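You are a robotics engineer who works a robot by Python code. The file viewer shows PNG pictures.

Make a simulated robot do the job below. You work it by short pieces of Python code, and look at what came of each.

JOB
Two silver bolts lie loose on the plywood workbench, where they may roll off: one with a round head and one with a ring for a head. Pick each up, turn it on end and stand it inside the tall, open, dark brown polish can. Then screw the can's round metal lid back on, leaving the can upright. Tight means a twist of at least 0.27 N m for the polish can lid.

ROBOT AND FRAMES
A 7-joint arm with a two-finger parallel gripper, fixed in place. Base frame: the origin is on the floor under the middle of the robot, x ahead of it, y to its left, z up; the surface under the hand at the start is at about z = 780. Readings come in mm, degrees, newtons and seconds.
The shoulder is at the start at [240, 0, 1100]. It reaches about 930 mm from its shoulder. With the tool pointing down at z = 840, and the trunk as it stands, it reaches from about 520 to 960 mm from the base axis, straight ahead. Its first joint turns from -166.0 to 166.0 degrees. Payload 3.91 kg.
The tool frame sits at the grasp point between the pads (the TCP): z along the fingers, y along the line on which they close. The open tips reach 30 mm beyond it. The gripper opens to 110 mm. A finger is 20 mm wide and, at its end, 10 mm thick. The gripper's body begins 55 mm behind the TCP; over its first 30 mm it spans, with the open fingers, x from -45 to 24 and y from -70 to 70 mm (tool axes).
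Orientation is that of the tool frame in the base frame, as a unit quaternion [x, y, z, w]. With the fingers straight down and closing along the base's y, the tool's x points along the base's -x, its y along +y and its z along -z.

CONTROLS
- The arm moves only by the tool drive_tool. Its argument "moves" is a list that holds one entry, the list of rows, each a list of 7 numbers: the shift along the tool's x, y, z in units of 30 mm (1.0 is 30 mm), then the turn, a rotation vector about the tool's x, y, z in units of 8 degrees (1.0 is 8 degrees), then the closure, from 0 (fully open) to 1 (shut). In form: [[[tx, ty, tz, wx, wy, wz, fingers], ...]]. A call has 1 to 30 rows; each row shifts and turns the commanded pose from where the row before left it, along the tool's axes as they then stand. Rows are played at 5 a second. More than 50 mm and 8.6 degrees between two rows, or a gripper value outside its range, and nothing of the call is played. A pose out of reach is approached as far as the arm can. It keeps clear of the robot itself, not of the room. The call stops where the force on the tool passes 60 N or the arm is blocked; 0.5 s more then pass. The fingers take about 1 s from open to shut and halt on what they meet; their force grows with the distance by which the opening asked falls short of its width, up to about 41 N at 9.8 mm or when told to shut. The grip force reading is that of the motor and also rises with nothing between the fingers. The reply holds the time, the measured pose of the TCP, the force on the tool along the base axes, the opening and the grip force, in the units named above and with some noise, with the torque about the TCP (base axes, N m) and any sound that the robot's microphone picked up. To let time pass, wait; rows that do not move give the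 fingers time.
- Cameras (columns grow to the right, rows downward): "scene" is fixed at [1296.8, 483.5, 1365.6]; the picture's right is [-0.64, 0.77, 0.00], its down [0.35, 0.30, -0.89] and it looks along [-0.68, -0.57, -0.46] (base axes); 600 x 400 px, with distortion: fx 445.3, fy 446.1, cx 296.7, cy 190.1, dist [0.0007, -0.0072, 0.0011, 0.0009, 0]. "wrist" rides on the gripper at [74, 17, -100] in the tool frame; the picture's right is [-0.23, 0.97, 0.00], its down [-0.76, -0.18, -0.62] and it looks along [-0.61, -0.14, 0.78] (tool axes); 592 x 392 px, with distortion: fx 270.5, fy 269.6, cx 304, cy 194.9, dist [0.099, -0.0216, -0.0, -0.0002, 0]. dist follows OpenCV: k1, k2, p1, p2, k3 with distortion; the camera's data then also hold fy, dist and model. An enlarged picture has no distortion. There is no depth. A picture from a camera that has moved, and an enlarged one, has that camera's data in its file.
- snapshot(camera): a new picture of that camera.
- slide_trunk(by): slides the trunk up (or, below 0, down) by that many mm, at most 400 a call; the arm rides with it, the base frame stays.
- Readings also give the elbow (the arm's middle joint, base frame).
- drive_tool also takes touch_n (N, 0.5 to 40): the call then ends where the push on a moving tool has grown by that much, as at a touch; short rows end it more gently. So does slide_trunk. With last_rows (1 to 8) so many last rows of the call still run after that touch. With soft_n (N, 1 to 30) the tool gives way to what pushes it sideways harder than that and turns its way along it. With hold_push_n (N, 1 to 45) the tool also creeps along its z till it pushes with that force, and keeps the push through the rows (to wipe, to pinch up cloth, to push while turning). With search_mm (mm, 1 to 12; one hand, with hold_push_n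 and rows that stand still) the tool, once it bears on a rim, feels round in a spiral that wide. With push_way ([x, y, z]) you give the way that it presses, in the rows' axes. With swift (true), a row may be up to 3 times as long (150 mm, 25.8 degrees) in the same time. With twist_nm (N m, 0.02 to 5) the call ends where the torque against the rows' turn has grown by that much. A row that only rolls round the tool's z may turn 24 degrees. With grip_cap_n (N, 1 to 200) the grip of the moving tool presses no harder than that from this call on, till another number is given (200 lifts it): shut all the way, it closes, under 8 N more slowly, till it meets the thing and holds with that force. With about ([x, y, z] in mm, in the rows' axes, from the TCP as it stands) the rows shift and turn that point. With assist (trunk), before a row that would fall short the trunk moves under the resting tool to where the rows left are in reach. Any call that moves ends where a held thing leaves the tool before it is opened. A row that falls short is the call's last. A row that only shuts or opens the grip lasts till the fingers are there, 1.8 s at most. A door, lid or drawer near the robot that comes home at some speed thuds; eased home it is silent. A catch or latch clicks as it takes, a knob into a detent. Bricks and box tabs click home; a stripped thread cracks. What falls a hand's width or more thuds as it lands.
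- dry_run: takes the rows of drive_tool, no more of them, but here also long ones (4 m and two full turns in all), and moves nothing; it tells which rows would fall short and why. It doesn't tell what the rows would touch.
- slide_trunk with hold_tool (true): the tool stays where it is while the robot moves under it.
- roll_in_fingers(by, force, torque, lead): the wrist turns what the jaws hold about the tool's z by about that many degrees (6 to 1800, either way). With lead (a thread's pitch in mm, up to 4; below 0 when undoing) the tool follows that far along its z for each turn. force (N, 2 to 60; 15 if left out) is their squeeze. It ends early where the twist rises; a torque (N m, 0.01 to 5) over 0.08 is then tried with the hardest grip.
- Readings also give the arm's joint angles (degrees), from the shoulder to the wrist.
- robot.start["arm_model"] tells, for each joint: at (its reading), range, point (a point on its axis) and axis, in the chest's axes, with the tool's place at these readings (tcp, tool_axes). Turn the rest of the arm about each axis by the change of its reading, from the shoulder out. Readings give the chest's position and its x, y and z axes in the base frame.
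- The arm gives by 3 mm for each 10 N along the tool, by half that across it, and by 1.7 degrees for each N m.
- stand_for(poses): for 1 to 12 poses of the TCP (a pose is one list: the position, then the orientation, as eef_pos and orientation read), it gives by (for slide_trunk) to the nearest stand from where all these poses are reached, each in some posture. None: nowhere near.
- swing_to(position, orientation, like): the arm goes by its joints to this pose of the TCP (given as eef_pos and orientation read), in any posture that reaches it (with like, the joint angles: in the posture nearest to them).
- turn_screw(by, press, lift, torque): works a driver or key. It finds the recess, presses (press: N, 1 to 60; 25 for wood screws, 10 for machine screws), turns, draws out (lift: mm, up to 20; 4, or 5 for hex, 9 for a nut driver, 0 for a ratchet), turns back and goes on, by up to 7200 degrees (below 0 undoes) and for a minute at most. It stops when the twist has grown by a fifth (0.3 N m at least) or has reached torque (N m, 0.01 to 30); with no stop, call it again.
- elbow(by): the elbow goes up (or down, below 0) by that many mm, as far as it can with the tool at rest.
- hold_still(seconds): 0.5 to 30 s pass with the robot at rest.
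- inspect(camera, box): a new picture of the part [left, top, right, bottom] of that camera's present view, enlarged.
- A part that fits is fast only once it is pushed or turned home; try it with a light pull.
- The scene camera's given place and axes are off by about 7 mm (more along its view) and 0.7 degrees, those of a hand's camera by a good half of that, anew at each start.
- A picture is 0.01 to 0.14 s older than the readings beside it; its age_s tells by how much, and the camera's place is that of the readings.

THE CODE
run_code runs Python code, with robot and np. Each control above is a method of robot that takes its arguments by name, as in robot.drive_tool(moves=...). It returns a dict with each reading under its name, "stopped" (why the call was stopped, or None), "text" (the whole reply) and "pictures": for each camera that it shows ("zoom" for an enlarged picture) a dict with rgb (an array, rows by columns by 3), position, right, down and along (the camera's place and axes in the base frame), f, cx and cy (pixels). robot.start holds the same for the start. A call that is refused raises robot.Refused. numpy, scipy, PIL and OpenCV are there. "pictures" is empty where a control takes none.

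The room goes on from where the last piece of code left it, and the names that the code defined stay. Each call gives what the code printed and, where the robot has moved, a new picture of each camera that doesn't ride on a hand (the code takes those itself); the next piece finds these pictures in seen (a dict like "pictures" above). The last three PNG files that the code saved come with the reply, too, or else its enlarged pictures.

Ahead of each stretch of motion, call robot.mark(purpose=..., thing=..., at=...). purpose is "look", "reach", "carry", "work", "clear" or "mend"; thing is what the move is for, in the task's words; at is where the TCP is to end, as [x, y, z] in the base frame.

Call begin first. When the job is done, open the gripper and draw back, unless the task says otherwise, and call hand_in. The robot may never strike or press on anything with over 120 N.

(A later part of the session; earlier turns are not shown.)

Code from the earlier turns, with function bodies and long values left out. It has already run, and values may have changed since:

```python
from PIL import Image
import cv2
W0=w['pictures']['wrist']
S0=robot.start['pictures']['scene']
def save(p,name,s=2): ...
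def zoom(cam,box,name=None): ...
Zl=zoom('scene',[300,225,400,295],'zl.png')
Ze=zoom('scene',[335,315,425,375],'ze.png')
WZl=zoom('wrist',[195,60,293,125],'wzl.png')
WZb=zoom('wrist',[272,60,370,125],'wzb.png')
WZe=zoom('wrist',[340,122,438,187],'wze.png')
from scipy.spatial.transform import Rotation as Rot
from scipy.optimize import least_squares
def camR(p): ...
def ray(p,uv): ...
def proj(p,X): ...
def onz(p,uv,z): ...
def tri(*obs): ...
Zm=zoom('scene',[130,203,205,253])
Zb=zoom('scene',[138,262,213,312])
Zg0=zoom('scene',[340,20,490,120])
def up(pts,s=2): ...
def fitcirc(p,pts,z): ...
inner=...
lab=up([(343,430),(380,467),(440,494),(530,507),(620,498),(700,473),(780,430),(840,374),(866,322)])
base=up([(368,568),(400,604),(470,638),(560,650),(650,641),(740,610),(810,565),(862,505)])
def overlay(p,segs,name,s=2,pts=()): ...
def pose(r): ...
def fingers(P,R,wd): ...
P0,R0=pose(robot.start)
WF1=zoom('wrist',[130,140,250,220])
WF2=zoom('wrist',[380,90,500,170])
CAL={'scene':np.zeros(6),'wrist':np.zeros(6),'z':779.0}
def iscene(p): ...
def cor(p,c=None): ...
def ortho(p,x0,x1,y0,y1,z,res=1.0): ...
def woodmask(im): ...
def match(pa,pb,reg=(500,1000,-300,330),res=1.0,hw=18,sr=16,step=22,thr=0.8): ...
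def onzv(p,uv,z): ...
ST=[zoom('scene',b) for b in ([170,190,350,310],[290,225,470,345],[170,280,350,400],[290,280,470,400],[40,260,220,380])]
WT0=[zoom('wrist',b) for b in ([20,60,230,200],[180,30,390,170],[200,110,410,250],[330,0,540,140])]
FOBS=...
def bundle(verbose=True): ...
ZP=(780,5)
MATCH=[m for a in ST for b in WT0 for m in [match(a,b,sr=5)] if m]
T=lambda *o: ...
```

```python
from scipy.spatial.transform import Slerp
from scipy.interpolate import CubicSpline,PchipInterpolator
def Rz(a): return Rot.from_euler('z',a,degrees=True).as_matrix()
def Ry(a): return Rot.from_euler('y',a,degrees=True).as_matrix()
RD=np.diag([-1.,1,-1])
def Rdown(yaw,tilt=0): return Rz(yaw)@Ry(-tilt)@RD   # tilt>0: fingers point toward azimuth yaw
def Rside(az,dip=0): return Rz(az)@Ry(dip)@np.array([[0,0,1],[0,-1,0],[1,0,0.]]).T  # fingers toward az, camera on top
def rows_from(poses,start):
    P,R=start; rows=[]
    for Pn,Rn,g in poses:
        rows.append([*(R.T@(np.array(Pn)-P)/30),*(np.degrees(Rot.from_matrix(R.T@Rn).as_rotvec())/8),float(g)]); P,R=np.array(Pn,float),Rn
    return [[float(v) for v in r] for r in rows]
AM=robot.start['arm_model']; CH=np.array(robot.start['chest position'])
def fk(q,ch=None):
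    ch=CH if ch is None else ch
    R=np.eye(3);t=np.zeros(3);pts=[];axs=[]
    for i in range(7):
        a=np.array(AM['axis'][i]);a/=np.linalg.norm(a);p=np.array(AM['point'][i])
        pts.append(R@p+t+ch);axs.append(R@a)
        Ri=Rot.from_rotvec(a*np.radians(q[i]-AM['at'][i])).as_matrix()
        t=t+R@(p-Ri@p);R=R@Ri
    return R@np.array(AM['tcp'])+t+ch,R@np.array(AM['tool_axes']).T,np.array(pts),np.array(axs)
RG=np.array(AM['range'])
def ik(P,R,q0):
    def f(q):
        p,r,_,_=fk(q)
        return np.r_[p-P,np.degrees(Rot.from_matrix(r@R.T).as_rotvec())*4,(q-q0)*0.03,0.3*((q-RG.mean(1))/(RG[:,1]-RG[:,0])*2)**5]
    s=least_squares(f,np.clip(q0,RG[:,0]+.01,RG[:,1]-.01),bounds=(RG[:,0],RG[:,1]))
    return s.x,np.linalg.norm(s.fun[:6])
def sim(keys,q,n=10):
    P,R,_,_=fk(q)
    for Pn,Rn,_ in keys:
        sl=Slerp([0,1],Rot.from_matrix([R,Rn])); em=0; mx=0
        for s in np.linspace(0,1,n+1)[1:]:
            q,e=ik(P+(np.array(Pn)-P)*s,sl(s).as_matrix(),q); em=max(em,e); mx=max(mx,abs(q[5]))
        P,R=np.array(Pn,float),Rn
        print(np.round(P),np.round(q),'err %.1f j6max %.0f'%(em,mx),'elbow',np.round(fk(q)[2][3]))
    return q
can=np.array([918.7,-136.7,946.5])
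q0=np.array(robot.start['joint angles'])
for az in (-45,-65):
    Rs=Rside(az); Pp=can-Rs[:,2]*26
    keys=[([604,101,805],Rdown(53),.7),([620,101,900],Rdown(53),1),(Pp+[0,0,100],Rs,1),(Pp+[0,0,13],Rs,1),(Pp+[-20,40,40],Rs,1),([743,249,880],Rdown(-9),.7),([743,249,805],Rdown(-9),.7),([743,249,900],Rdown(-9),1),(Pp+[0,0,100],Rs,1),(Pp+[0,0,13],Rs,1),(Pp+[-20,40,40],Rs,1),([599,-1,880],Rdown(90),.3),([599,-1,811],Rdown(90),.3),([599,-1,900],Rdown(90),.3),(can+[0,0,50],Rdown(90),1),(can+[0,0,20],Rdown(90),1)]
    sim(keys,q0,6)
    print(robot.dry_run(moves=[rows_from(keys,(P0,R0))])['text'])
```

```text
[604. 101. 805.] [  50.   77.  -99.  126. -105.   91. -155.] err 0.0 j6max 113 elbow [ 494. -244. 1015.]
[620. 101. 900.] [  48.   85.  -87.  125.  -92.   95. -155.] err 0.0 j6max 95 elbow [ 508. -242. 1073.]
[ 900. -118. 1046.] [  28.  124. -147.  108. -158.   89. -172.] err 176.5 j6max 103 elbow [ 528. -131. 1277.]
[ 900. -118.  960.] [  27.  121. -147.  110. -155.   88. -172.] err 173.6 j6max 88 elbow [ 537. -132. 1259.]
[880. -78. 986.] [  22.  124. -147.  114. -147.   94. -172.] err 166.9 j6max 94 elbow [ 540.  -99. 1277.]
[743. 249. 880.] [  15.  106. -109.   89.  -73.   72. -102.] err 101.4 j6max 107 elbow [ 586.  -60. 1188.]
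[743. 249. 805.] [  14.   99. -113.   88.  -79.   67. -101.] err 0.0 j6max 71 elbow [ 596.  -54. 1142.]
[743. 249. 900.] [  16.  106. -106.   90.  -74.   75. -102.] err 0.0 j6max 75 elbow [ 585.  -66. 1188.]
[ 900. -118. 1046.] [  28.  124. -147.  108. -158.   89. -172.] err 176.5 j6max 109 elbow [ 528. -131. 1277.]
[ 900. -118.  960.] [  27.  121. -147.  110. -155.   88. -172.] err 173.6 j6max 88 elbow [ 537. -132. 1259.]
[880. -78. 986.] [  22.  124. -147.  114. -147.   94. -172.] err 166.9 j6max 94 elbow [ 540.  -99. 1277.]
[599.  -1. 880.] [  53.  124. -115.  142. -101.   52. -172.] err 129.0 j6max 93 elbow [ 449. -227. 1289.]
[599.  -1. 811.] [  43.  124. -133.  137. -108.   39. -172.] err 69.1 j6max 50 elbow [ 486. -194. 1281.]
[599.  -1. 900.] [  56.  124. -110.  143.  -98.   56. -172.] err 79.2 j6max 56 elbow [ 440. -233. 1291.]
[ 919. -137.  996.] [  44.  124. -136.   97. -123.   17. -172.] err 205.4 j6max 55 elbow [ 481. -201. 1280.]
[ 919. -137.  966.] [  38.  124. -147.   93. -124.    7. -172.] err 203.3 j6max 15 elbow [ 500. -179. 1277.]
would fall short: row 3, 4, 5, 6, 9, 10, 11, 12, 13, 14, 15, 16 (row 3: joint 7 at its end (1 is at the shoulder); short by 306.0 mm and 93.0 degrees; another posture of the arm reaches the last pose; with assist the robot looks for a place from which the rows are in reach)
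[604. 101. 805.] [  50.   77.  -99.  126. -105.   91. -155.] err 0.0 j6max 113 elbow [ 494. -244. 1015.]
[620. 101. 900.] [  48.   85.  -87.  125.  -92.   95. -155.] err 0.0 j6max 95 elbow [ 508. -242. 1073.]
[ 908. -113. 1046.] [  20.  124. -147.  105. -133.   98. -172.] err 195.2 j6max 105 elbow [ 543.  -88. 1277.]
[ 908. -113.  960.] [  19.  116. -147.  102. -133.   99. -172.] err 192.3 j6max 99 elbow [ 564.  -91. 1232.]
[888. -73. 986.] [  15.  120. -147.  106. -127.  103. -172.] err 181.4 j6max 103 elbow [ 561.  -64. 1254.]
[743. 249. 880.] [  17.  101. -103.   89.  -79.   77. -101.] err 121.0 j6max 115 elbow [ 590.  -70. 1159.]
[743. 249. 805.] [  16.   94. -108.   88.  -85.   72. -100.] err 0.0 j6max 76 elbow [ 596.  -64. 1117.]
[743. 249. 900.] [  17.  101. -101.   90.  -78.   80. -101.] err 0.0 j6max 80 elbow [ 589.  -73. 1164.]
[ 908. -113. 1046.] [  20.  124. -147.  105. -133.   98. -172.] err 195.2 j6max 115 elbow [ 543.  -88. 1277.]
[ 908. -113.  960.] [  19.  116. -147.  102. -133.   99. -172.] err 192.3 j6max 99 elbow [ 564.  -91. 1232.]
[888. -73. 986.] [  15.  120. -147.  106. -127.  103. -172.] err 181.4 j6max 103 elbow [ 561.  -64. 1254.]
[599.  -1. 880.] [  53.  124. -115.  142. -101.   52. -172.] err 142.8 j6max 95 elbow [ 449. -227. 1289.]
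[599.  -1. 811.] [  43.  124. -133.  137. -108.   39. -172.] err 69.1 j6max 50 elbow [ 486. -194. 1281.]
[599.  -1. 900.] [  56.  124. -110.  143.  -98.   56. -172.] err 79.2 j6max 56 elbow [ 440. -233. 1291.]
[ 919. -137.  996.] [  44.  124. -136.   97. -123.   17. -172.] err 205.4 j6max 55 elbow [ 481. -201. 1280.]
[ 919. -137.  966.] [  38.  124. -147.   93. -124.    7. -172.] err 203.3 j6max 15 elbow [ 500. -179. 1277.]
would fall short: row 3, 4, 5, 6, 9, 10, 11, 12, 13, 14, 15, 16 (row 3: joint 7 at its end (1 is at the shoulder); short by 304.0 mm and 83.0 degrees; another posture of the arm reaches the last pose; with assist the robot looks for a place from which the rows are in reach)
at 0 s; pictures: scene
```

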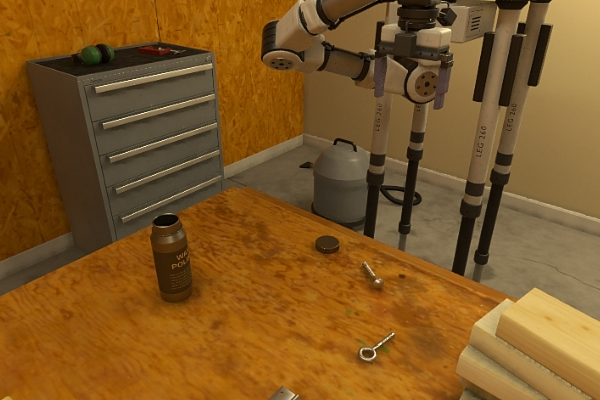

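```python
for az in (40,55):
    Rs=Rdown(az-180,-90); Pp=can-Rs[:,2]*26
    keys=[([604,101,805],Rdown(53),.7),([620,101,900],Rdown(40),1),([740,0,1000],Rdown(-50,-25),1),(Pp+[0,0,100],Rs,1),(Pp+[0,0,13],Rs,1),(Pp+[-20,0,50],Rs,1),([790,100,980],Rdown(-80,-35),.7),([743,249,880],Rdown(-9),.7),([743,249,805],Rdown(-9),.7),([743,249,900],Rdown(-9),1),([790,100,980],Rdown(-80,-35),1),(Pp+[0,0,100],Rs,1),(Pp+[0,0,13],Rs,1)]
    q=sim(keys,q0,6)
    print(robot.dry_run(moves=[rows_from(keys,(P0,R0))])['text'])
    sim([(Pp+[-20,0,50],Rs,1),([720,-50,980],Rdown(-60,-30),.3),([599,-1,880],Rdown(0),.3),([599,-1,811],Rdown(0),.3),([620,-1,900],Rdown(0),.3),(can+[0,0,50],Rdown(40),1),(can+[0,0,20],Rdown(40),1)],q,6)
print(robot.dry_run(moves=[rows_from([([599,-1,811],Rdown(0),.3),([620,-1,900],Rdown(0),.3),(can+[0,0,50],Rdown(30),1),(can+[0,0,20],Rdown(30),1),(can+[0,0,20],Rdown(-100),1),(can+[0,0,20],Rdown(-270),1)],(P0,R0))])['text'])
```

```text
[604. 101. 805.] [  50.   77.  -99.  126. -105.   91. -155.] err 0.0 j6max 113 elbow [ 494. -244. 1015.]
[620. 101. 900.] [  48.   85.  -86.  125.  -92.   96. -143.] err 0.0 j6max 96 elbow [ 508. -241. 1069.]
[ 740.    0. 1000.] [ 51.  93. -80.  88. -62. 100. -88.] err 0.0 j6max 100 elbow [ 494. -256. 1122.]
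[ 899. -153. 1046.] [ 68.  63. -67.  85. -55.  38. -60.] err 0.0 j6max 93 elbow [ 393. -292.  951.]
[ 899. -153.  960.] [ 68.  55. -67.  81. -55.  40. -70.] err 0.0 j6max 40 elbow [ 385. -266.  902.]
[ 879. -153.  996.] [ 72.  57. -69.  87. -56.  39. -64.] err 0.0 j6max 40 elbow [ 369. -284.  916.]
[790. 100. 980.] [ 45.  90. -83.  87. -60.  78. -59.] err 0.0 j6max 78 elbow [ 521. -228. 1106.]
[743. 249. 880.] [  18.   95.  -97.   89.  -85.   83. -100.] err 0.0 j6max 83 elbow [ 593.  -78. 1126.]
[743. 249. 805.] [  17.   89. -102.   88.  -90.   78. -100.] err 0.0 j6max 82 elbow [ 595.  -72. 1087.]
[743. 249. 900.] [  18.   96.  -95.   90.  -84.   85. -100.] err 0.0 j6max 85 elbow [ 592.  -78. 1135.]
[790. 100. 980.] [ 45.  91. -84.  87. -60.  78. -60.] err 0.0 j6max 85 elbow [ 521. -228. 1107.]
[ 899. -153. 1046.] [ 68.  63. -66.  85. -56.  38. -59.] err 0.0 j6max 72 elbow [ 393. -292.  950.]
[ 899. -153.  960.] [ 68.  54. -67.  81. -55.  41. -70.] err 0.0 j6max 41 elbow [ 385. -265.  901.]
every row is in reach
[ 879. -153.  996.] [ 72.  57. -69.  87. -57.  39. -63.] err 0.0 j6max 40 elbow [ 369. -283.  915.]
[720. -50. 980.] [ 60.  89. -81.  92. -61.  97. -84.] err 0.0 j6max 97 elbow [ 450. -295. 1099.]
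[599.  -1. 880.] [  66.   89.  -92.  132.  -92.   89. -114.] err 0.0 j6max 97 elbow [ 419. -314. 1091.]
[599.  -1. 811.] [  66.   85. -102.  130. -102.   84. -115.] err 0.0 j6max 88 elbow [ 419. -312. 1060.]
[620.  -1. 900.] [  64.   91.  -90.  128.  -89.   89. -116.] err 0.0 j6max 89 elbow [ 429. -308. 1109.]
[ 919. -137.  996.] [  46.  101.  -91.   75.  -90.   86. -172.] err 102.2 j6max 98 elbow [ 513. -228. 1169.]
[ 919. -137.  966.] [  45.  101.  -95.   76.  -90.   82. -172.] err 101.7 j6max 85 elbow [ 514. -228. 1165.]
[604. 101. 805.] [  50.   77.  -99.  126. -105.   91. -155.] err 0.0 j6max 113 elbow [ 494. -244. 1015.]
[620. 101. 900.] [  48.   85.  -86.  125.  -92.   96. -143.] err 0.0 j6max 96 elbow [ 508. -241. 1069.]
[ 740.    0. 1000.] [ 51.  93. -80.  88. -62. 100. -88.] err 0.0 j6max 100 elbow [ 494. -256. 1122.]
[ 904. -158. 1046.] [ 60.  67. -62.  67. -42.  59. -73.] err 0.0 j6max 96 elbow [ 435. -278.  975.]
[ 904. -158.  960.] [ 59.  60. -63.  63. -43.  61. -82.] err 0.0 j6max 61 elbow [ 431. -260.  936.]
[ 884. -158.  996.] [ 64.  61. -64.  71. -43.  59. -76.] err 0.0 j6max 61 elbow [ 412. -276.  942.]
[790. 100. 980.] [ 45.  91. -84.  87. -60.  78. -60.] err 0.0 j6max 78 elbow [ 521. -228. 1107.]
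[743. 249. 880.] [  18.   95.  -97.   89.  -85.   83. -100.] err 0.0 j6max 83 elbow [ 593.  -77. 1127.]
[743. 249. 805.] [  17.   89. -102.   88.  -90.   78. -100.] err 0.0 j6max 82 elbow [ 595.  -72. 1088.]
[743. 249. 900.] [  18.   96.  -96.   90.  -84.   84. -100.] err 0.0 j6max 84 elbow [ 592.  -78. 1136.]
[790. 100. 980.] [ 45.  91. -84.  87. -60.  78. -60.] err 0.0 j6max 84 elbow [ 520. -229. 1108.]
[ 904. -158. 1046.] [ 60.  67. -61.  67. -43.  59. -73.] err 0.0 j6max 74 elbow [ 435. -277.  973.]
[ 904. -158.  960.] [ 59.  60. -62.  63. -43.  62. -81.] err 0.0 j6max 62 elbow [ 432. -259.  934.]
every row is in reach
[ 884. -158.  996.] [ 64.  61. -63.  71. -44.  59. -76.] err 0.0 j6max 61 elbow [ 413. -275.  940.]
[720. -50. 980.] [ 60.  89. -80.  92. -61.  98. -84.] err 0.0 j6max 98 elbow [ 450. -294. 1097.]
[599.  -1. 880.] [  66.   89.  -92.  132.  -92.   89. -114.] err 0.0 j6max 97 elbow [ 418. -314. 1090.]
[599.  -1. 811.] [  66.   85. -102.  130. -102.   84. -115.] err 0.0 j6max 89 elbow [ 419. -312. 1059.]
[620.  -1. 900.] [  64.   91.  -90.  128.  -89.   90. -116.] err 0.0 j6max 90 elbow [ 429. -308. 1107.]
[ 919. -137.  996.] [  46.  101.  -91.   75.  -90.   86. -172.] err 102.2 j6max 98 elbow [ 513. -228. 1169.]
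[ 919. -137.  966.] [  45.  101.  -95.   76.  -90.   82. -172.] err 101.7 j6max 85 elbow [ 514. -228. 1165.]
would fall short: row 3, 4, 5 (row 3: joint 7 at its end (1 is at the shoulder); short by 93.0 mm and 8.0 degrees; another posture of the arm reaches the last pose; with assist the robot looks for a place from which the rows are in reach)
at 0 s; pictures: scene
```

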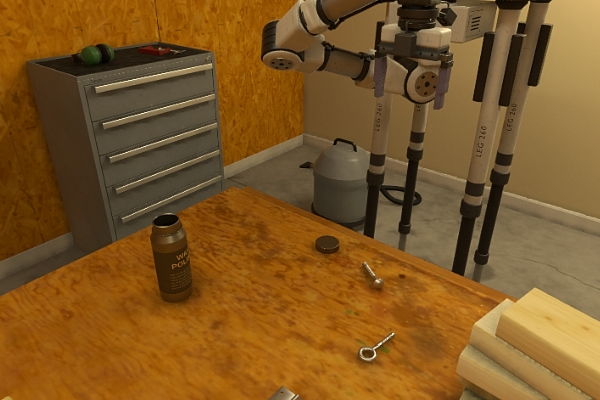

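```python
CUR=np.array([*P0,0,0,0.])   # x y z yaw tilt closure (commanded)
LAST=robot.start
def path(keys,v=36,w=7.6,ramp=3):
    K=np.array([CUR]+[np.array(k,float) for k in keys])
    def dist(A):
        dp=np.linalg.norm(np.diff(A[:,:3],axis=0),axis=1)/v; da=np.linalg.norm(np.diff(A[:,3:5],axis=0),axis=1)/w
        return np.r_[0,np.cumsum(np.maximum(np.maximum(dp,da),1e-6))]
    s=dist(K); D=PchipInterpolator(s,K)(np.linspace(0,s[-1],600)); sd=dist(D)
    n=1
    while True:
        i=np.arange(n); sp=np.minimum(1,np.minimum(i+1,n-i)/(ramp+1))
        if sp.sum()>=sd[-1]: break
        n+=1
    t=np.cumsum(sp)/sp.sum()*sd[-1]
    return np.array([np.interp(t,sd,D[:,k]) for k in range(6)]).T
def toposes(A): return [(a[:3],Rdown(a[3],a[4]),min(1,max(0,a[5]))) for a in A]
def status(r):
    P,R=pose(r); Rc=Rdown(CUR[3],CUR[4])
    print(r['text']); print('pos err',P-CUR[:3],'rot err',np.degrees(Rot.from_matrix(R@Rc.T).as_rotvec()))
def play(A,dry=False,frm='meas',**kw):
    global CUR,LAST
    st=pose(LAST) if frm=='meas' else (CUR[:3],Rdown(CUR[3],CUR[4]))
    rows=rows_from(toposes(A),st)
    if dry: print(len(rows),robot.dry_run(moves=[rows])['text']); return
    LAST=robot.drive_tool(moves=[rows],**kw); CUR=np.array(A[-1],float); status(LAST); return LAST
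tip1=np.array([603.95,101.5,784.0]); hd1=np.array([650.1,163.5,790.9]); u1=(hd1-tip1)/np.linalg.norm(hd1-tip1)
yaw1=np.degrees(np.arctan2(u1[1],u1[0])); R1=Rdown(yaw1,5)
G1=tip1+3*u1-R1[:,2]*26.3
pre=G1+[0,0,45]
A=path([[*pre,yaw1,5,0.68]]); print(yaw1,G1,len(A)); play(A,dry=True)
robot.mark(purpose='reach',thing='silver bolt with a round head',at=G1.tolist())
r=play(A); print(r['pictures'].keys())
w=robot.snapshot(camera='wrist')['pictures']['wrist']; W1=w
overlay(cor(w),[np.array([tip1,hd1])]+fingers(*pose(r),r['grip_width']),'w.png')
```

```text
53.337667991129884 [604.37 102.06 810.47] 12
12 every row is in reach
t: 2.9
eef_pos: [606.2, 103.0, 854.2]
orientation: [-0.45, 0.892, 0.019, 0.039]
force: [-0.1, -0.9, 0.8]
wrist_torque: [0.02, 0.0, 0.0]
grip_width: 36.8
grasp_force: 0.1
joint angles: [51.4, 85.4, -95.0, 129.8, -98.8, 84.7, -154.6]
elbow: [491.2, -256.1, 1067.3]
joints allow a turn about the tool's z of: [330.0, -10.0]
trunk travel left (down, up): [-615.0, 67.0]
chest position: [140.4, 0.2, 1099.2]
chest axes: [[1.0, 0.0, 0.0], [0.0, 1.0, 0.0], [0.0, 0.0, 1.0]]
pos err [ 1.83  0.94 -1.27] rot err [-0.06 -0.04  0.2 ]
dict_keys([])
at 3 s; pictures: scene, w.png
```

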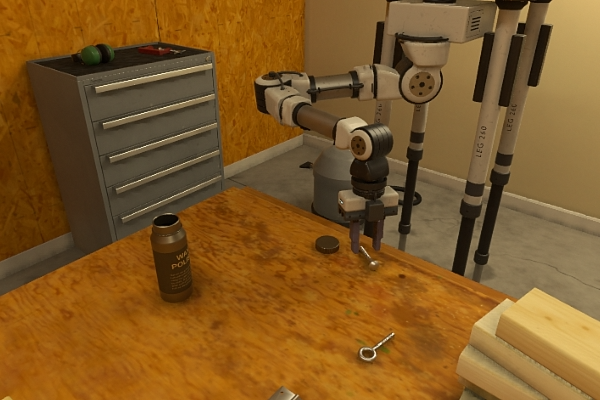

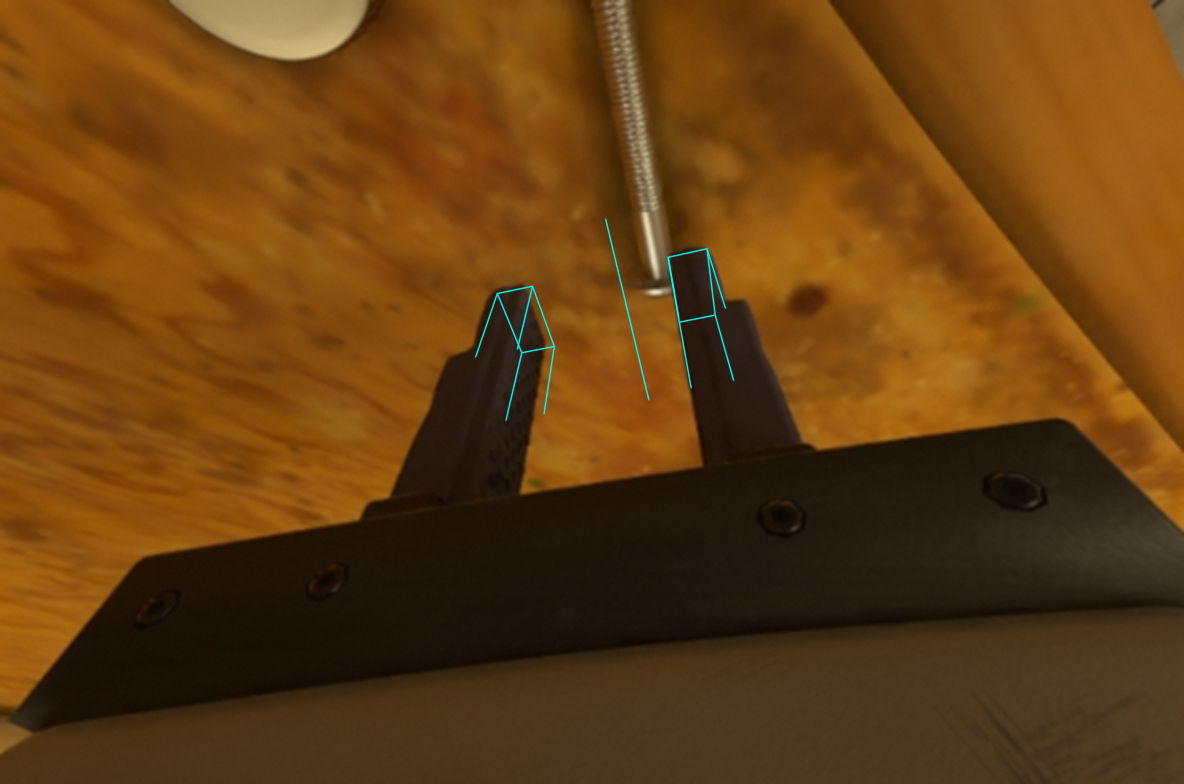

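```python
Zl2=zoom('scene',[300,225,400,295]); 
overlay(cor(Zl2),[np.array([tip1,hd1])]+fingers(*pose(LAST),LAST['grip_width']),'a.png')
w=robot.snapshot(camera='wrist'); print(w['text'],{k:v for k,v in w.items() if k not in('pictures','text')}); W1b=w['pictures']['wrist']
print(W1['position'],W1b['position'],W1['age_s'])
save(W1b,'b.png')
reg=(520,760,-40,240)
ims=[ortho(cor(p),*reg,CAL['z'],0.6)[0] for p in (WT0[1],W1,W1b)]
save(np.hstack(ims),'c.png',1)
```

```text
taken {'stopped': None, 'taken': ''}
[542.5  46.6 948.1] [542.5  46.6 948.1] 0.031
at 3 s; pictures: a.png, b.png, c.png
```

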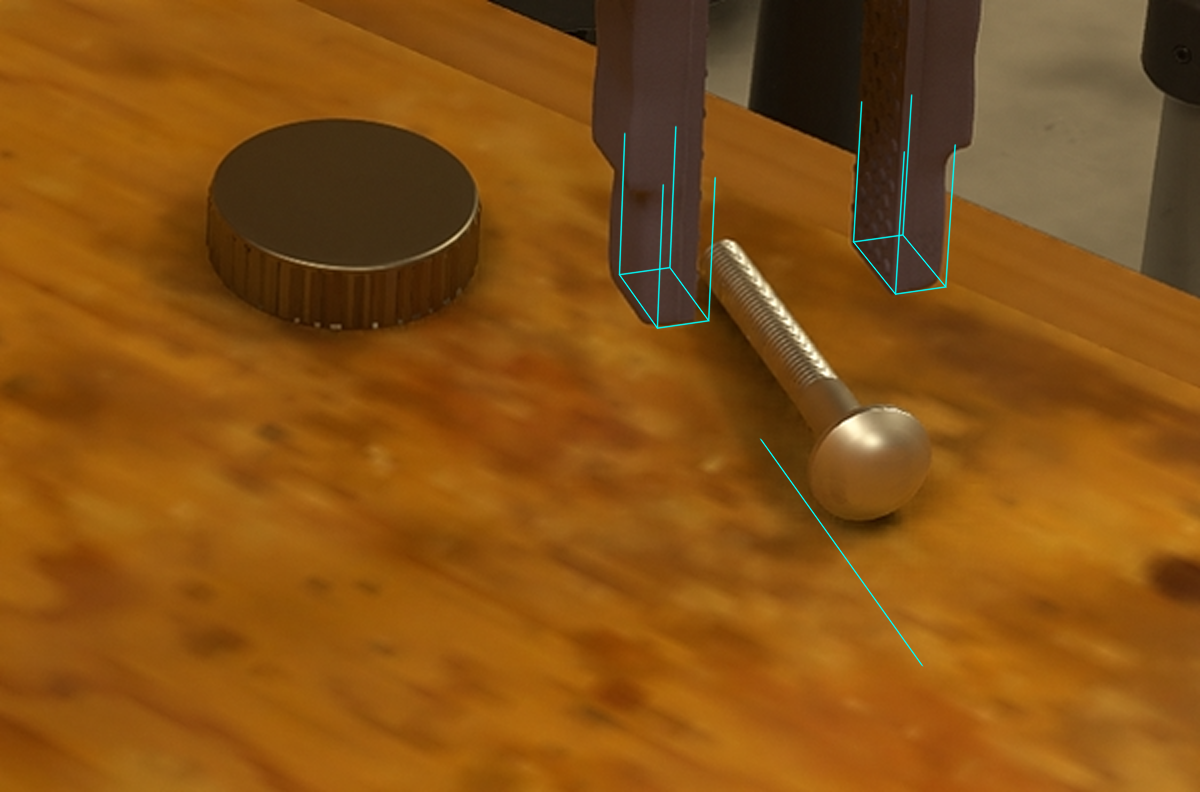

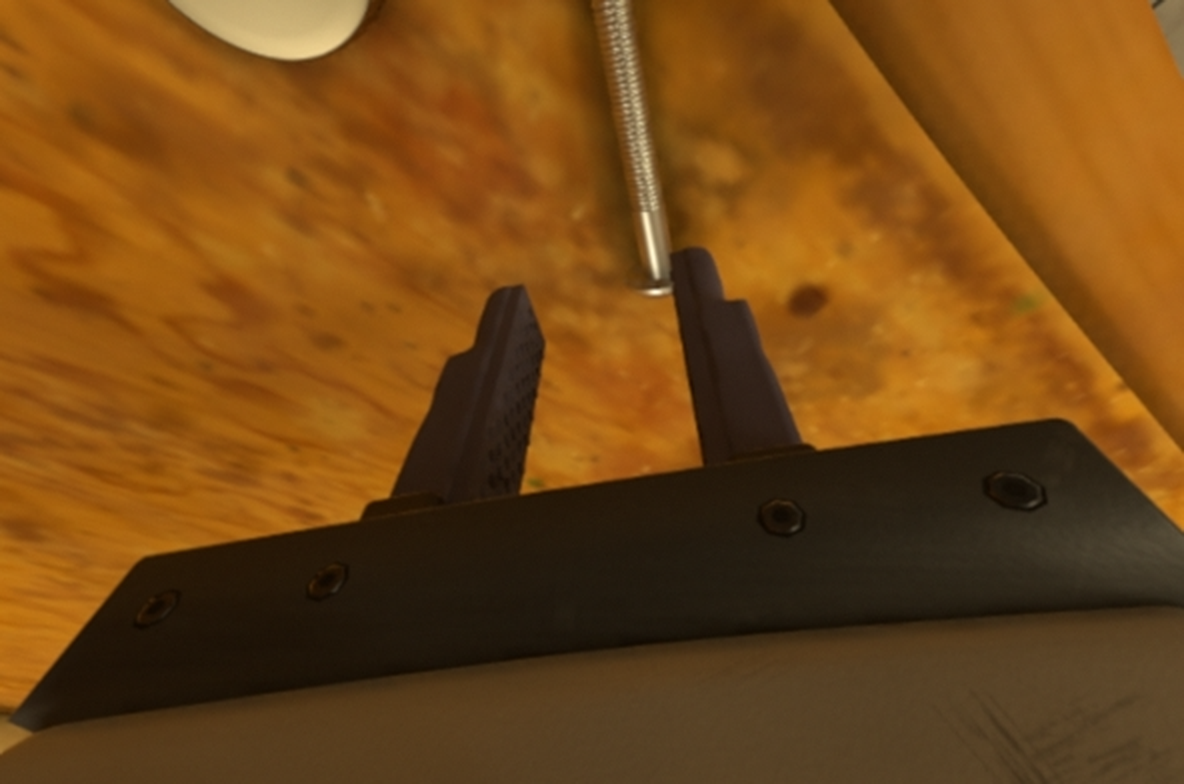

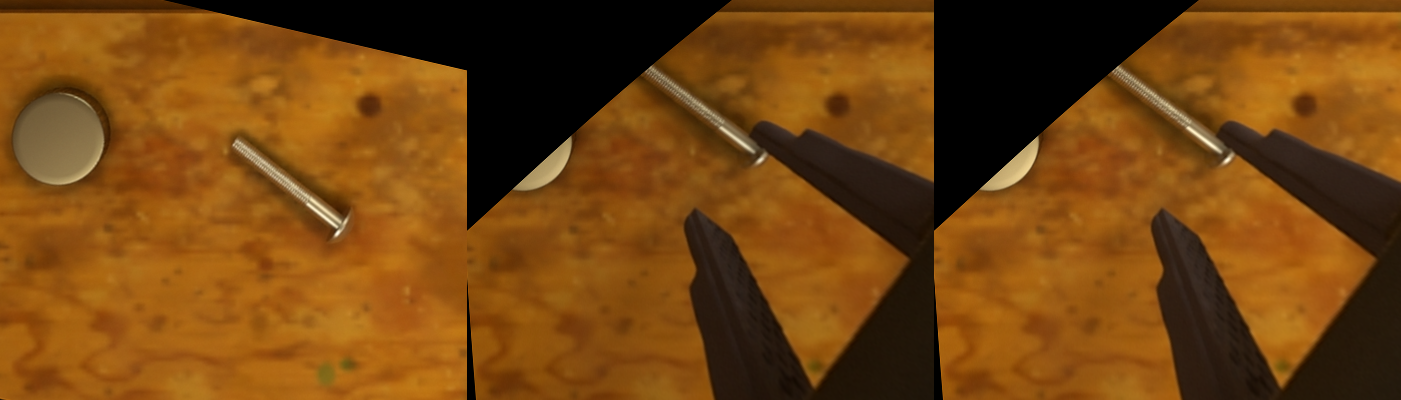

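```python
WT1=[zoom('wrist',b) for b in ([0,0,270,180],[160,0,430,180],[320,0,590,180],[0,100,270,280])]
new=[m for a in WT1 for b in ST+WT0 for m in [match(a,b,sr=5,hw=14,step=16)] if m]
print([len(m[2]) for m in new]); MATCH+=new; bundle()
WZb2=zoom('wrist',[200,0,440,160])
save(WZb2,'a.png'); 
Zb2=zoom('scene',[335,245,402,290]); save(Zb2,'b.png')
ca=camR(W0); CT_R=R0.T@ca; print(R0.T@(W0['position']-P0))
P,R=pose(LAST); print(R.T@(W1['position']-P), np.degrees(Rot.from_matrix((R.T@camR(W1))@CT_R.T).as_rotvec()))
```

```text
[23, 20, 24, 17, 2, 9, 9, 16, 1, 5, 41, 18, 43, 4, 20, 68]
[ -0.43  -2.19   1.32  -0.08   0.45  -0.07   1.47   1.87   1.82  -0.27  -0.39  -0.09 780.98   0.58] 
sd [1.37 0.46 0.54 0.02 0.09 0.04 0.19 0.16 0.27 0.02 0.05 0.07 0.31 0.15] 
median res 0.08795211013567236 fingers [-0.57 -0.31  1.78  1.19 -0.22 -3.58  0.3  -0.32  0.12 -0.48 -0.02 -0.56 -0.42 -0.26]
[ 73.5  17.8 -99.3]
[  74.76   17.6  -100.78] [0.05 0.19 0.12]
at 3 s; pictures: a.png, b.png
```

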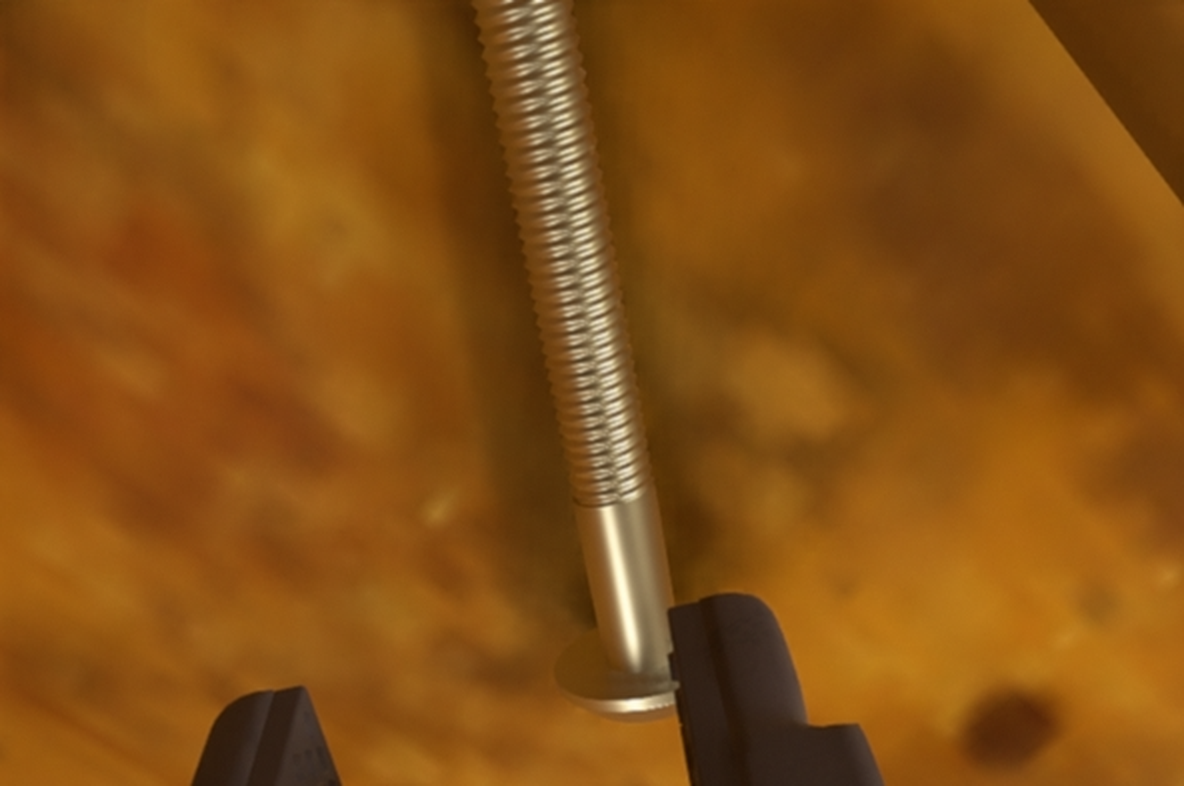

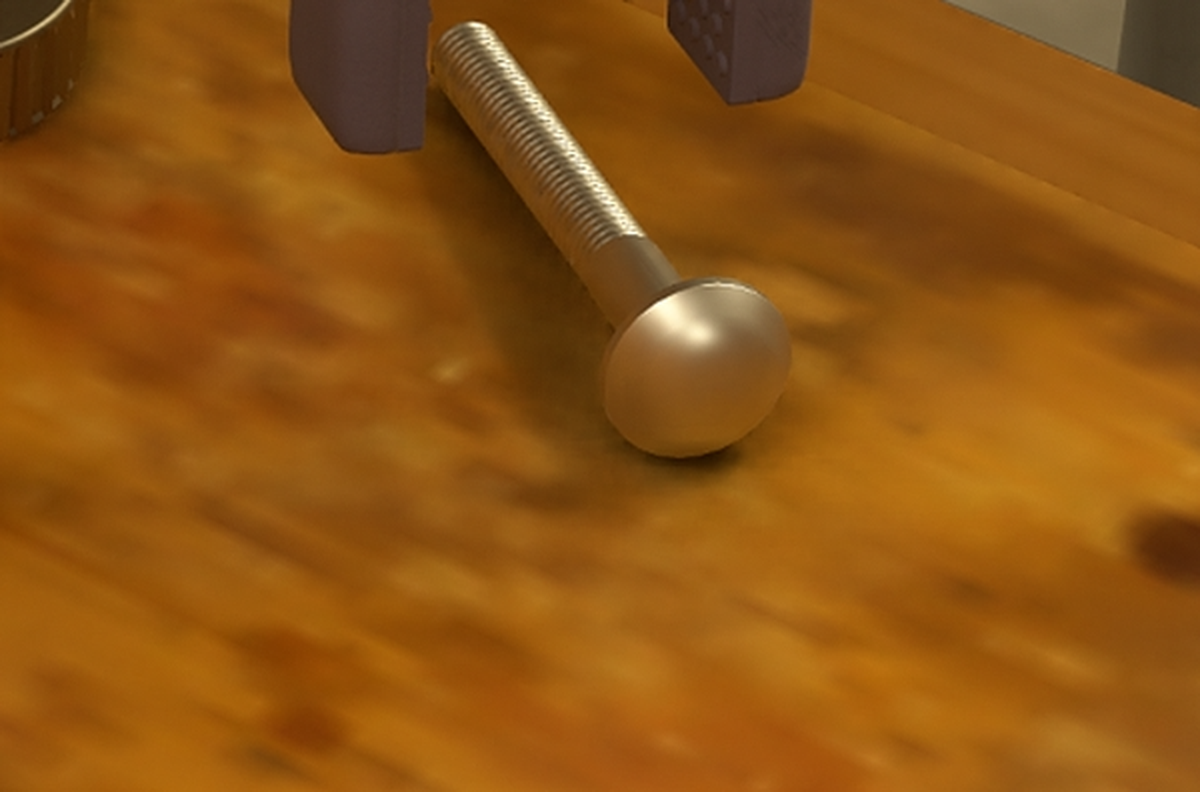

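```python
Rt0=Rot.from_matrix(np.array(AM['tool_axes']).T).as_matrix()
CT_R=Rt0.T@camR(W0); CT_p=np.array([74.2,17.4,-100.0])
def tpose(p):
    R=camR(p)@CT_R.T; return np.array(p['position'])-R@CT_p,R
Pa,Ra=tpose(W0); Pb,Rb=tpose(W1); print(Pa,Pb,CUR,np.degrees(Rot.from_matrix(Rb@Rdown(CUR[3],CUR[4]).T).as_rotvec()))
FOBS=[(f[0],Pa,Ra,*f[3:]) for f in FOBS]
FOBS+=[(Zb2,Pb,Rb,38.6,[(-1,-10,0),(1,-10,0)],up([(424,150),(729,106)])),(WZb2,Pb,Rb,38.6,[(-1,10,0),(1,10,0)],up([(304,684),(667,608)]))]
bundle()
hd=T((Zb2,up([(696,365)])[0]),(WZb2,up([(637,664)])[0])); print('head',hd)
th=T((Zb2,up([(611,268)])[0]),(WZb2,up([(613,503)])[0])); print('thread end',th)
zt=CAL['z']
tp=onz(cor(Zb2),up([(468,53)])[0],zt+5); print('tip',tp, onz(cor(WZb2),up([(525,5)])[0],zt+5.7))
print('old',T((Zl,(379,217)),(WZb,(166,130))),T((Zl,(460,332)),(WZb,(413,249))))
print('lid top',T((Zl,(172,97)),(WZl,(267,203))))
print('eye c',T((Ze,(215,259)),(WZe,(286,276))))
print('eye tip',T((Ze,(387,126)),(WZe,(312,95))))
for z in (945,950): print(z,fitcirc(cor(Zm),inner,z))
print(fitcirc(cor(Zb),base,CAL['z']+1))
overlay(cor(Zb2),[np.array([tp,hd[0]])]+fingers(Pb,Rb,38.6),'a.png')
```

```text
[ 541.21  125.41 1160.7 ] [605.66 102.2  854.68] [604.37 102.06 855.47  53.34   5.     0.68] [-0.23  0.04  0.07]
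[  1.63  -1.23   1.78  -0.08   0.35  -0.11   1.7    1.85   2.55  -0.21  -0.34  -0.17 780.39   0.4 ] 
sd [1.44 0.41 0.52 0.02 0.09 0.04 0.17 0.15 0.26 0.02 0.05 0.08 0.25 0.14] 
median res 0.09607329474732751 fingers [ 1.6   0.08  3.71  1.61 -0.37 -1.69 -0.01  1.47 -0.14 -0.52 -0.19 -0.6  -1.15 -0.36  0.06  0.07  1.67 -0.06 -0.89 -0.12  2.98 -1.98]
head (array([604.95, 125.5 , 792.74]), [0.5, 0.5])
thread end (array([591.9 , 107.4 , 791.13]), [0.9, 0.9])
tip [557.67  64.61 785.39] [560.78  68.13 786.09]
old (array([603.76, 101.82, 786.53]), [0.4, 0.4]) (array([649.72, 163.19, 792.66]), [0.2, 0.2])
lid top (array([598.22,   0.03, 793.93]), [0.0, 0.0])
eye c (array([810.18, 236.53, 784.78]), [0.1, 0.1])
eye tip (array([742.6 , 247.69, 784.8 ]), [0.2, 0.2])
945 (array([ 913.58, -138.11,   21.58]), np.float64(0.5195642728624676))
950 (array([ 918.1 , -130.72,   21.32]), np.float64(0.5133918654238521))
(array([ 915.11, -135.32,   31.6 ]), np.float64(0.1381500013364061))
at 3 s; pictures: a.png
```

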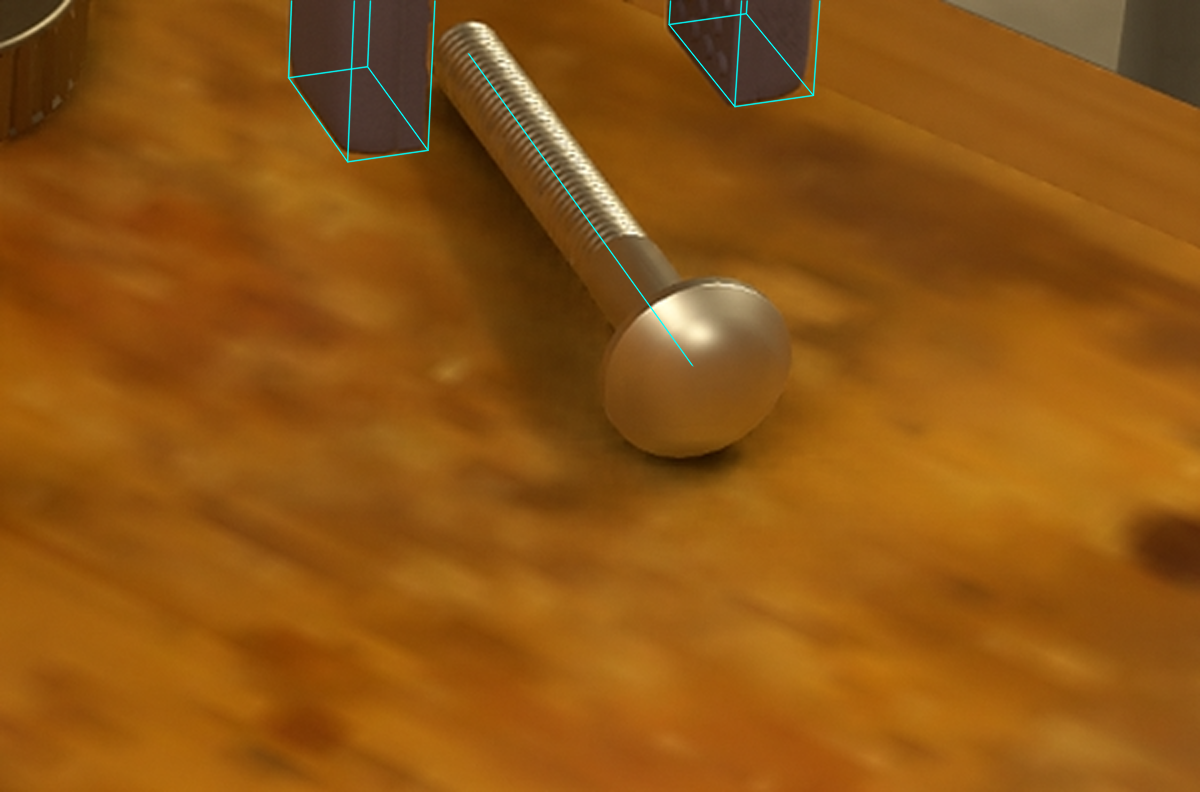

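```python
def snap(): return robot.snapshot(camera='wrist')['pictures']['wrist']
def play(A,dry=False,**kw):
    global CUR,LAST,WN
    st=tpose(snap())
    rows=rows_from(toposes(A),st)
    if dry:
        t=robot.dry_run(moves=[rows])['text']; print(len(rows),t); return t.startswith('every row')
    LAST=robot.drive_tool(moves=[rows],**kw); CUR=np.array(A[-1],float); WN=snap()
    P,R=tpose(WN); print('\n'.join(l for l in LAST['text'].split('\n') if not l.startswith(('chest ax','trunk'))))
    print('true',P,'err',P-CUR[:3],np.degrees(Rot.from_matrix(R@Rdown(CUR[3],CUR[4]).T).as_rotvec())); return LAST
tip1=np.array([558.1,64.7,785.7]); hd1=hd[0]; u1=(hd1-tip1)/np.linalg.norm(hd1-tip1)
yaw1=52.4; R1=Rdown(yaw1,5); G1=tip1+3*u1-R1[:,2]*26.3; print(G1)
A=path([[*(G1+[6,5,24]),yaw1,5,0.72],[*G1,yaw1,5,0.76]],v=15,ramp=2); print(A)
if play(A,dry=True):
    robot.mark(purpose='reach',thing='silver bolt with a round head',at=G1.tolist())
    play(A)
    z=zoom('wrist',[200,90,410,230]); overlay(cor(z),[np.array([tip1,hd1])],'a.png')
    z2=zoom('scene',[325,225,415,285]); overlay(cor(z2),[np.array([tip1,hd1])],'b.png')
```

```text
[558.52  65.25 812.17]
[[600.81  99.24 855.36  53.24   5.     0.68]
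 [593.74  93.63 854.49  53.05   5.     0.68]
 [583.37  85.39 851.39  52.77   5.     0.69]
 [573.66  77.64 845.88  52.53   5.     0.7 ]
 [565.38  70.95 837.48  52.4    5.     0.72]
 [560.58  67.   825.49  52.4    5.     0.74]
 [558.97  65.65 816.67  52.4    5.     0.75]
 [558.52  65.25 812.17  52.4    5.     0.76]]
8 every row is in reach
t: 4.8
eef_pos: [557.3, 65.9, 812.7]
orientation: [-0.441, 0.896, 0.019, 0.04]
force: [-0.7, -0.1, -0.4]
wrist_torque: [-0.01, 0.01, -0.02]
grip_width: 26.8
grasp_force: 0.1
joint angles: [60.8, 83.1, -103.5, 138.4, -107.0, 81.9, -153.2]
elbow: [445.7, -295.1, 1049.5]
joints allow a turn about the tool's z of: [340.0, -20.0]
chest position: [140.4, 0.2, 1099.5]
true [558.14  65.21 812.65] err [-0.39 -0.04  0.48] [-0.06 -0.06 -0.04]
at 5 s; pictures: scene, a.png, b.png
```

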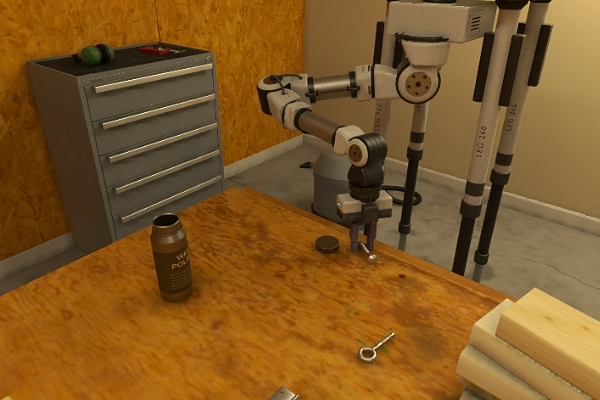

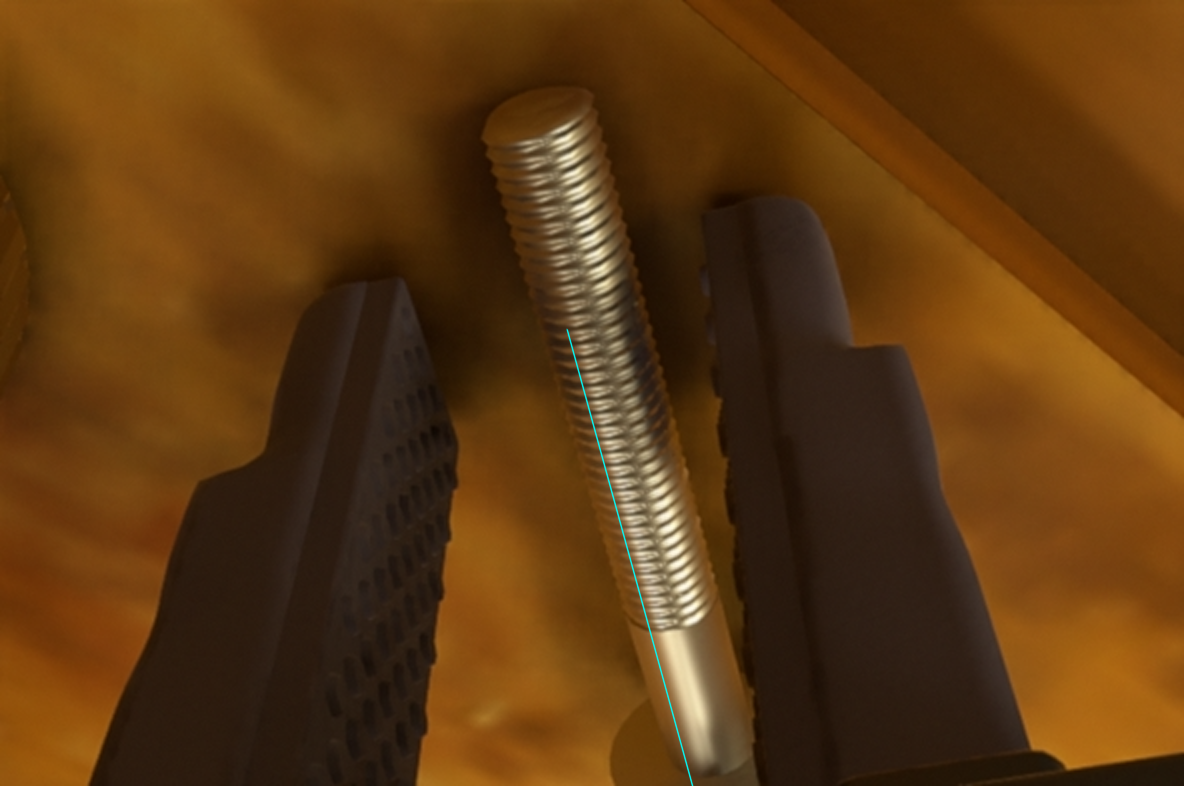

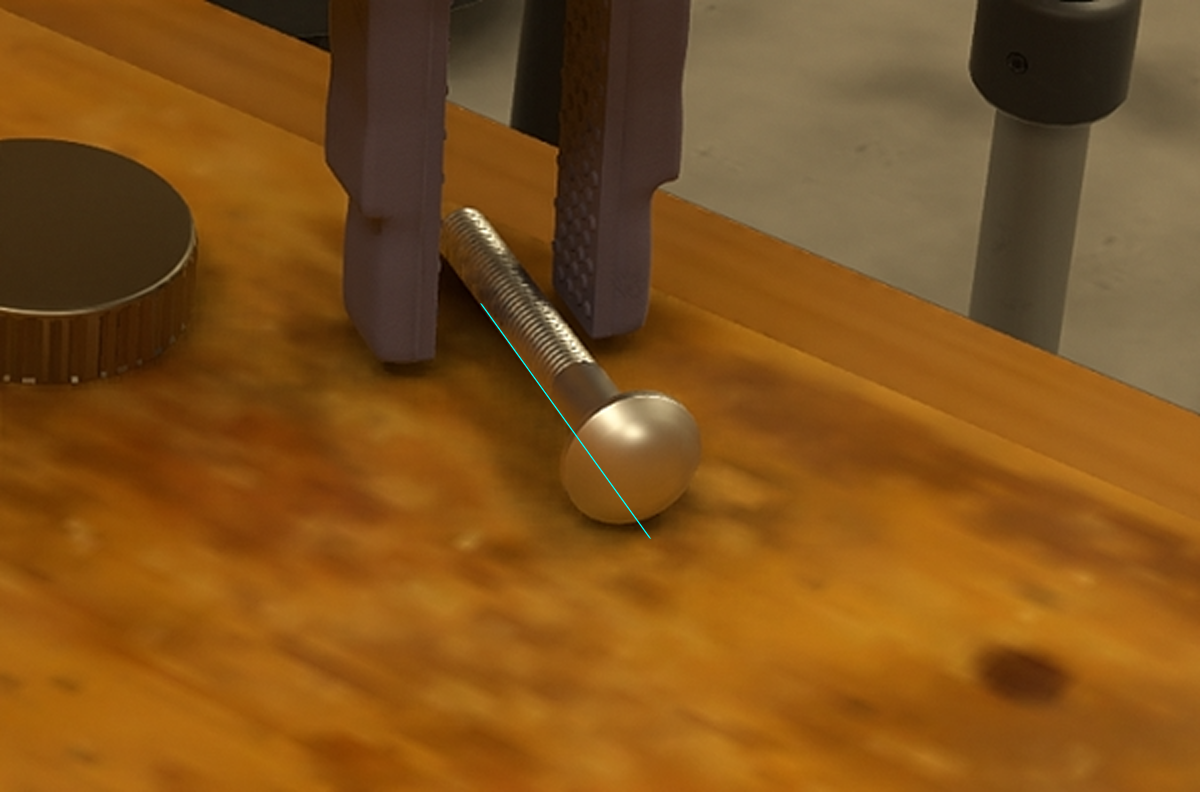

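```python
tpn=T((z,up([(538,114)])[0]),(z2,up([(464,230)])[0])); hdn=T((z,up([(716,757)])[0]),(z2,up([(630,455)])[0])); print(tpn,hdn)
tip1=onz(cor(z),up([(538,114)])[0],785.6); print(tip1)
G1=tip1+3*u1-R1[:,2]*26.3; G1[2]=812.0; print(G1)
assert np.linalg.norm(G1-CUR[:3])<32
A=np.array([[*(CUR[:3]+(G1-CUR[:3])*s),yaw1,5,g] for s,g in ((0.55,0.76),(1,0.76),(1,1),(1,1))])
robot.mark(purpose='reach',thing='silver bolt with a round head',at=G1.tolist())
play(A)
z=zoom('wrist',[190,100,430,260]); save(z,'a.png')
z2=zoom('scene',[325,220,415,280]); save(z2,'b.png')
```

```text
(array([542.25,  50.13, 786.19]), [0.9, 0.9]) (array([588.75, 111.51, 793.12]), [0.5, 0.5])
[542.94  49.53 785.6 ]
[543.37  50.08 812.  ]
t: 6.5
eef_pos: [542.6, 50.5, 811.0]
orientation: [-0.441, 0.897, 0.024, 0.04]
force: [-0.6, 0.4, 0.3]
mean force: [-0.3, -0.09, -0.06]
wrist_torque: [0.05, 0.01, 0.0]
grip_width: 8.4
grasp_force: 41.2
joint angles: [64.9, 83.6, -104.8, 141.1, -107.6, 80.7, -154.5]
elbow: [424.0, -309.7, 1050.6]
joints allow a turn about the tool's z of: [340.0, -20.0]
chest position: [140.4, 0.2, 1099.5]
true [544.13  50.   811.11] err [ 0.77 -0.09 -0.89] [ 0.45 -0.03  0.02]
at 7 s; pictures: scene, a.png, b.png
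```

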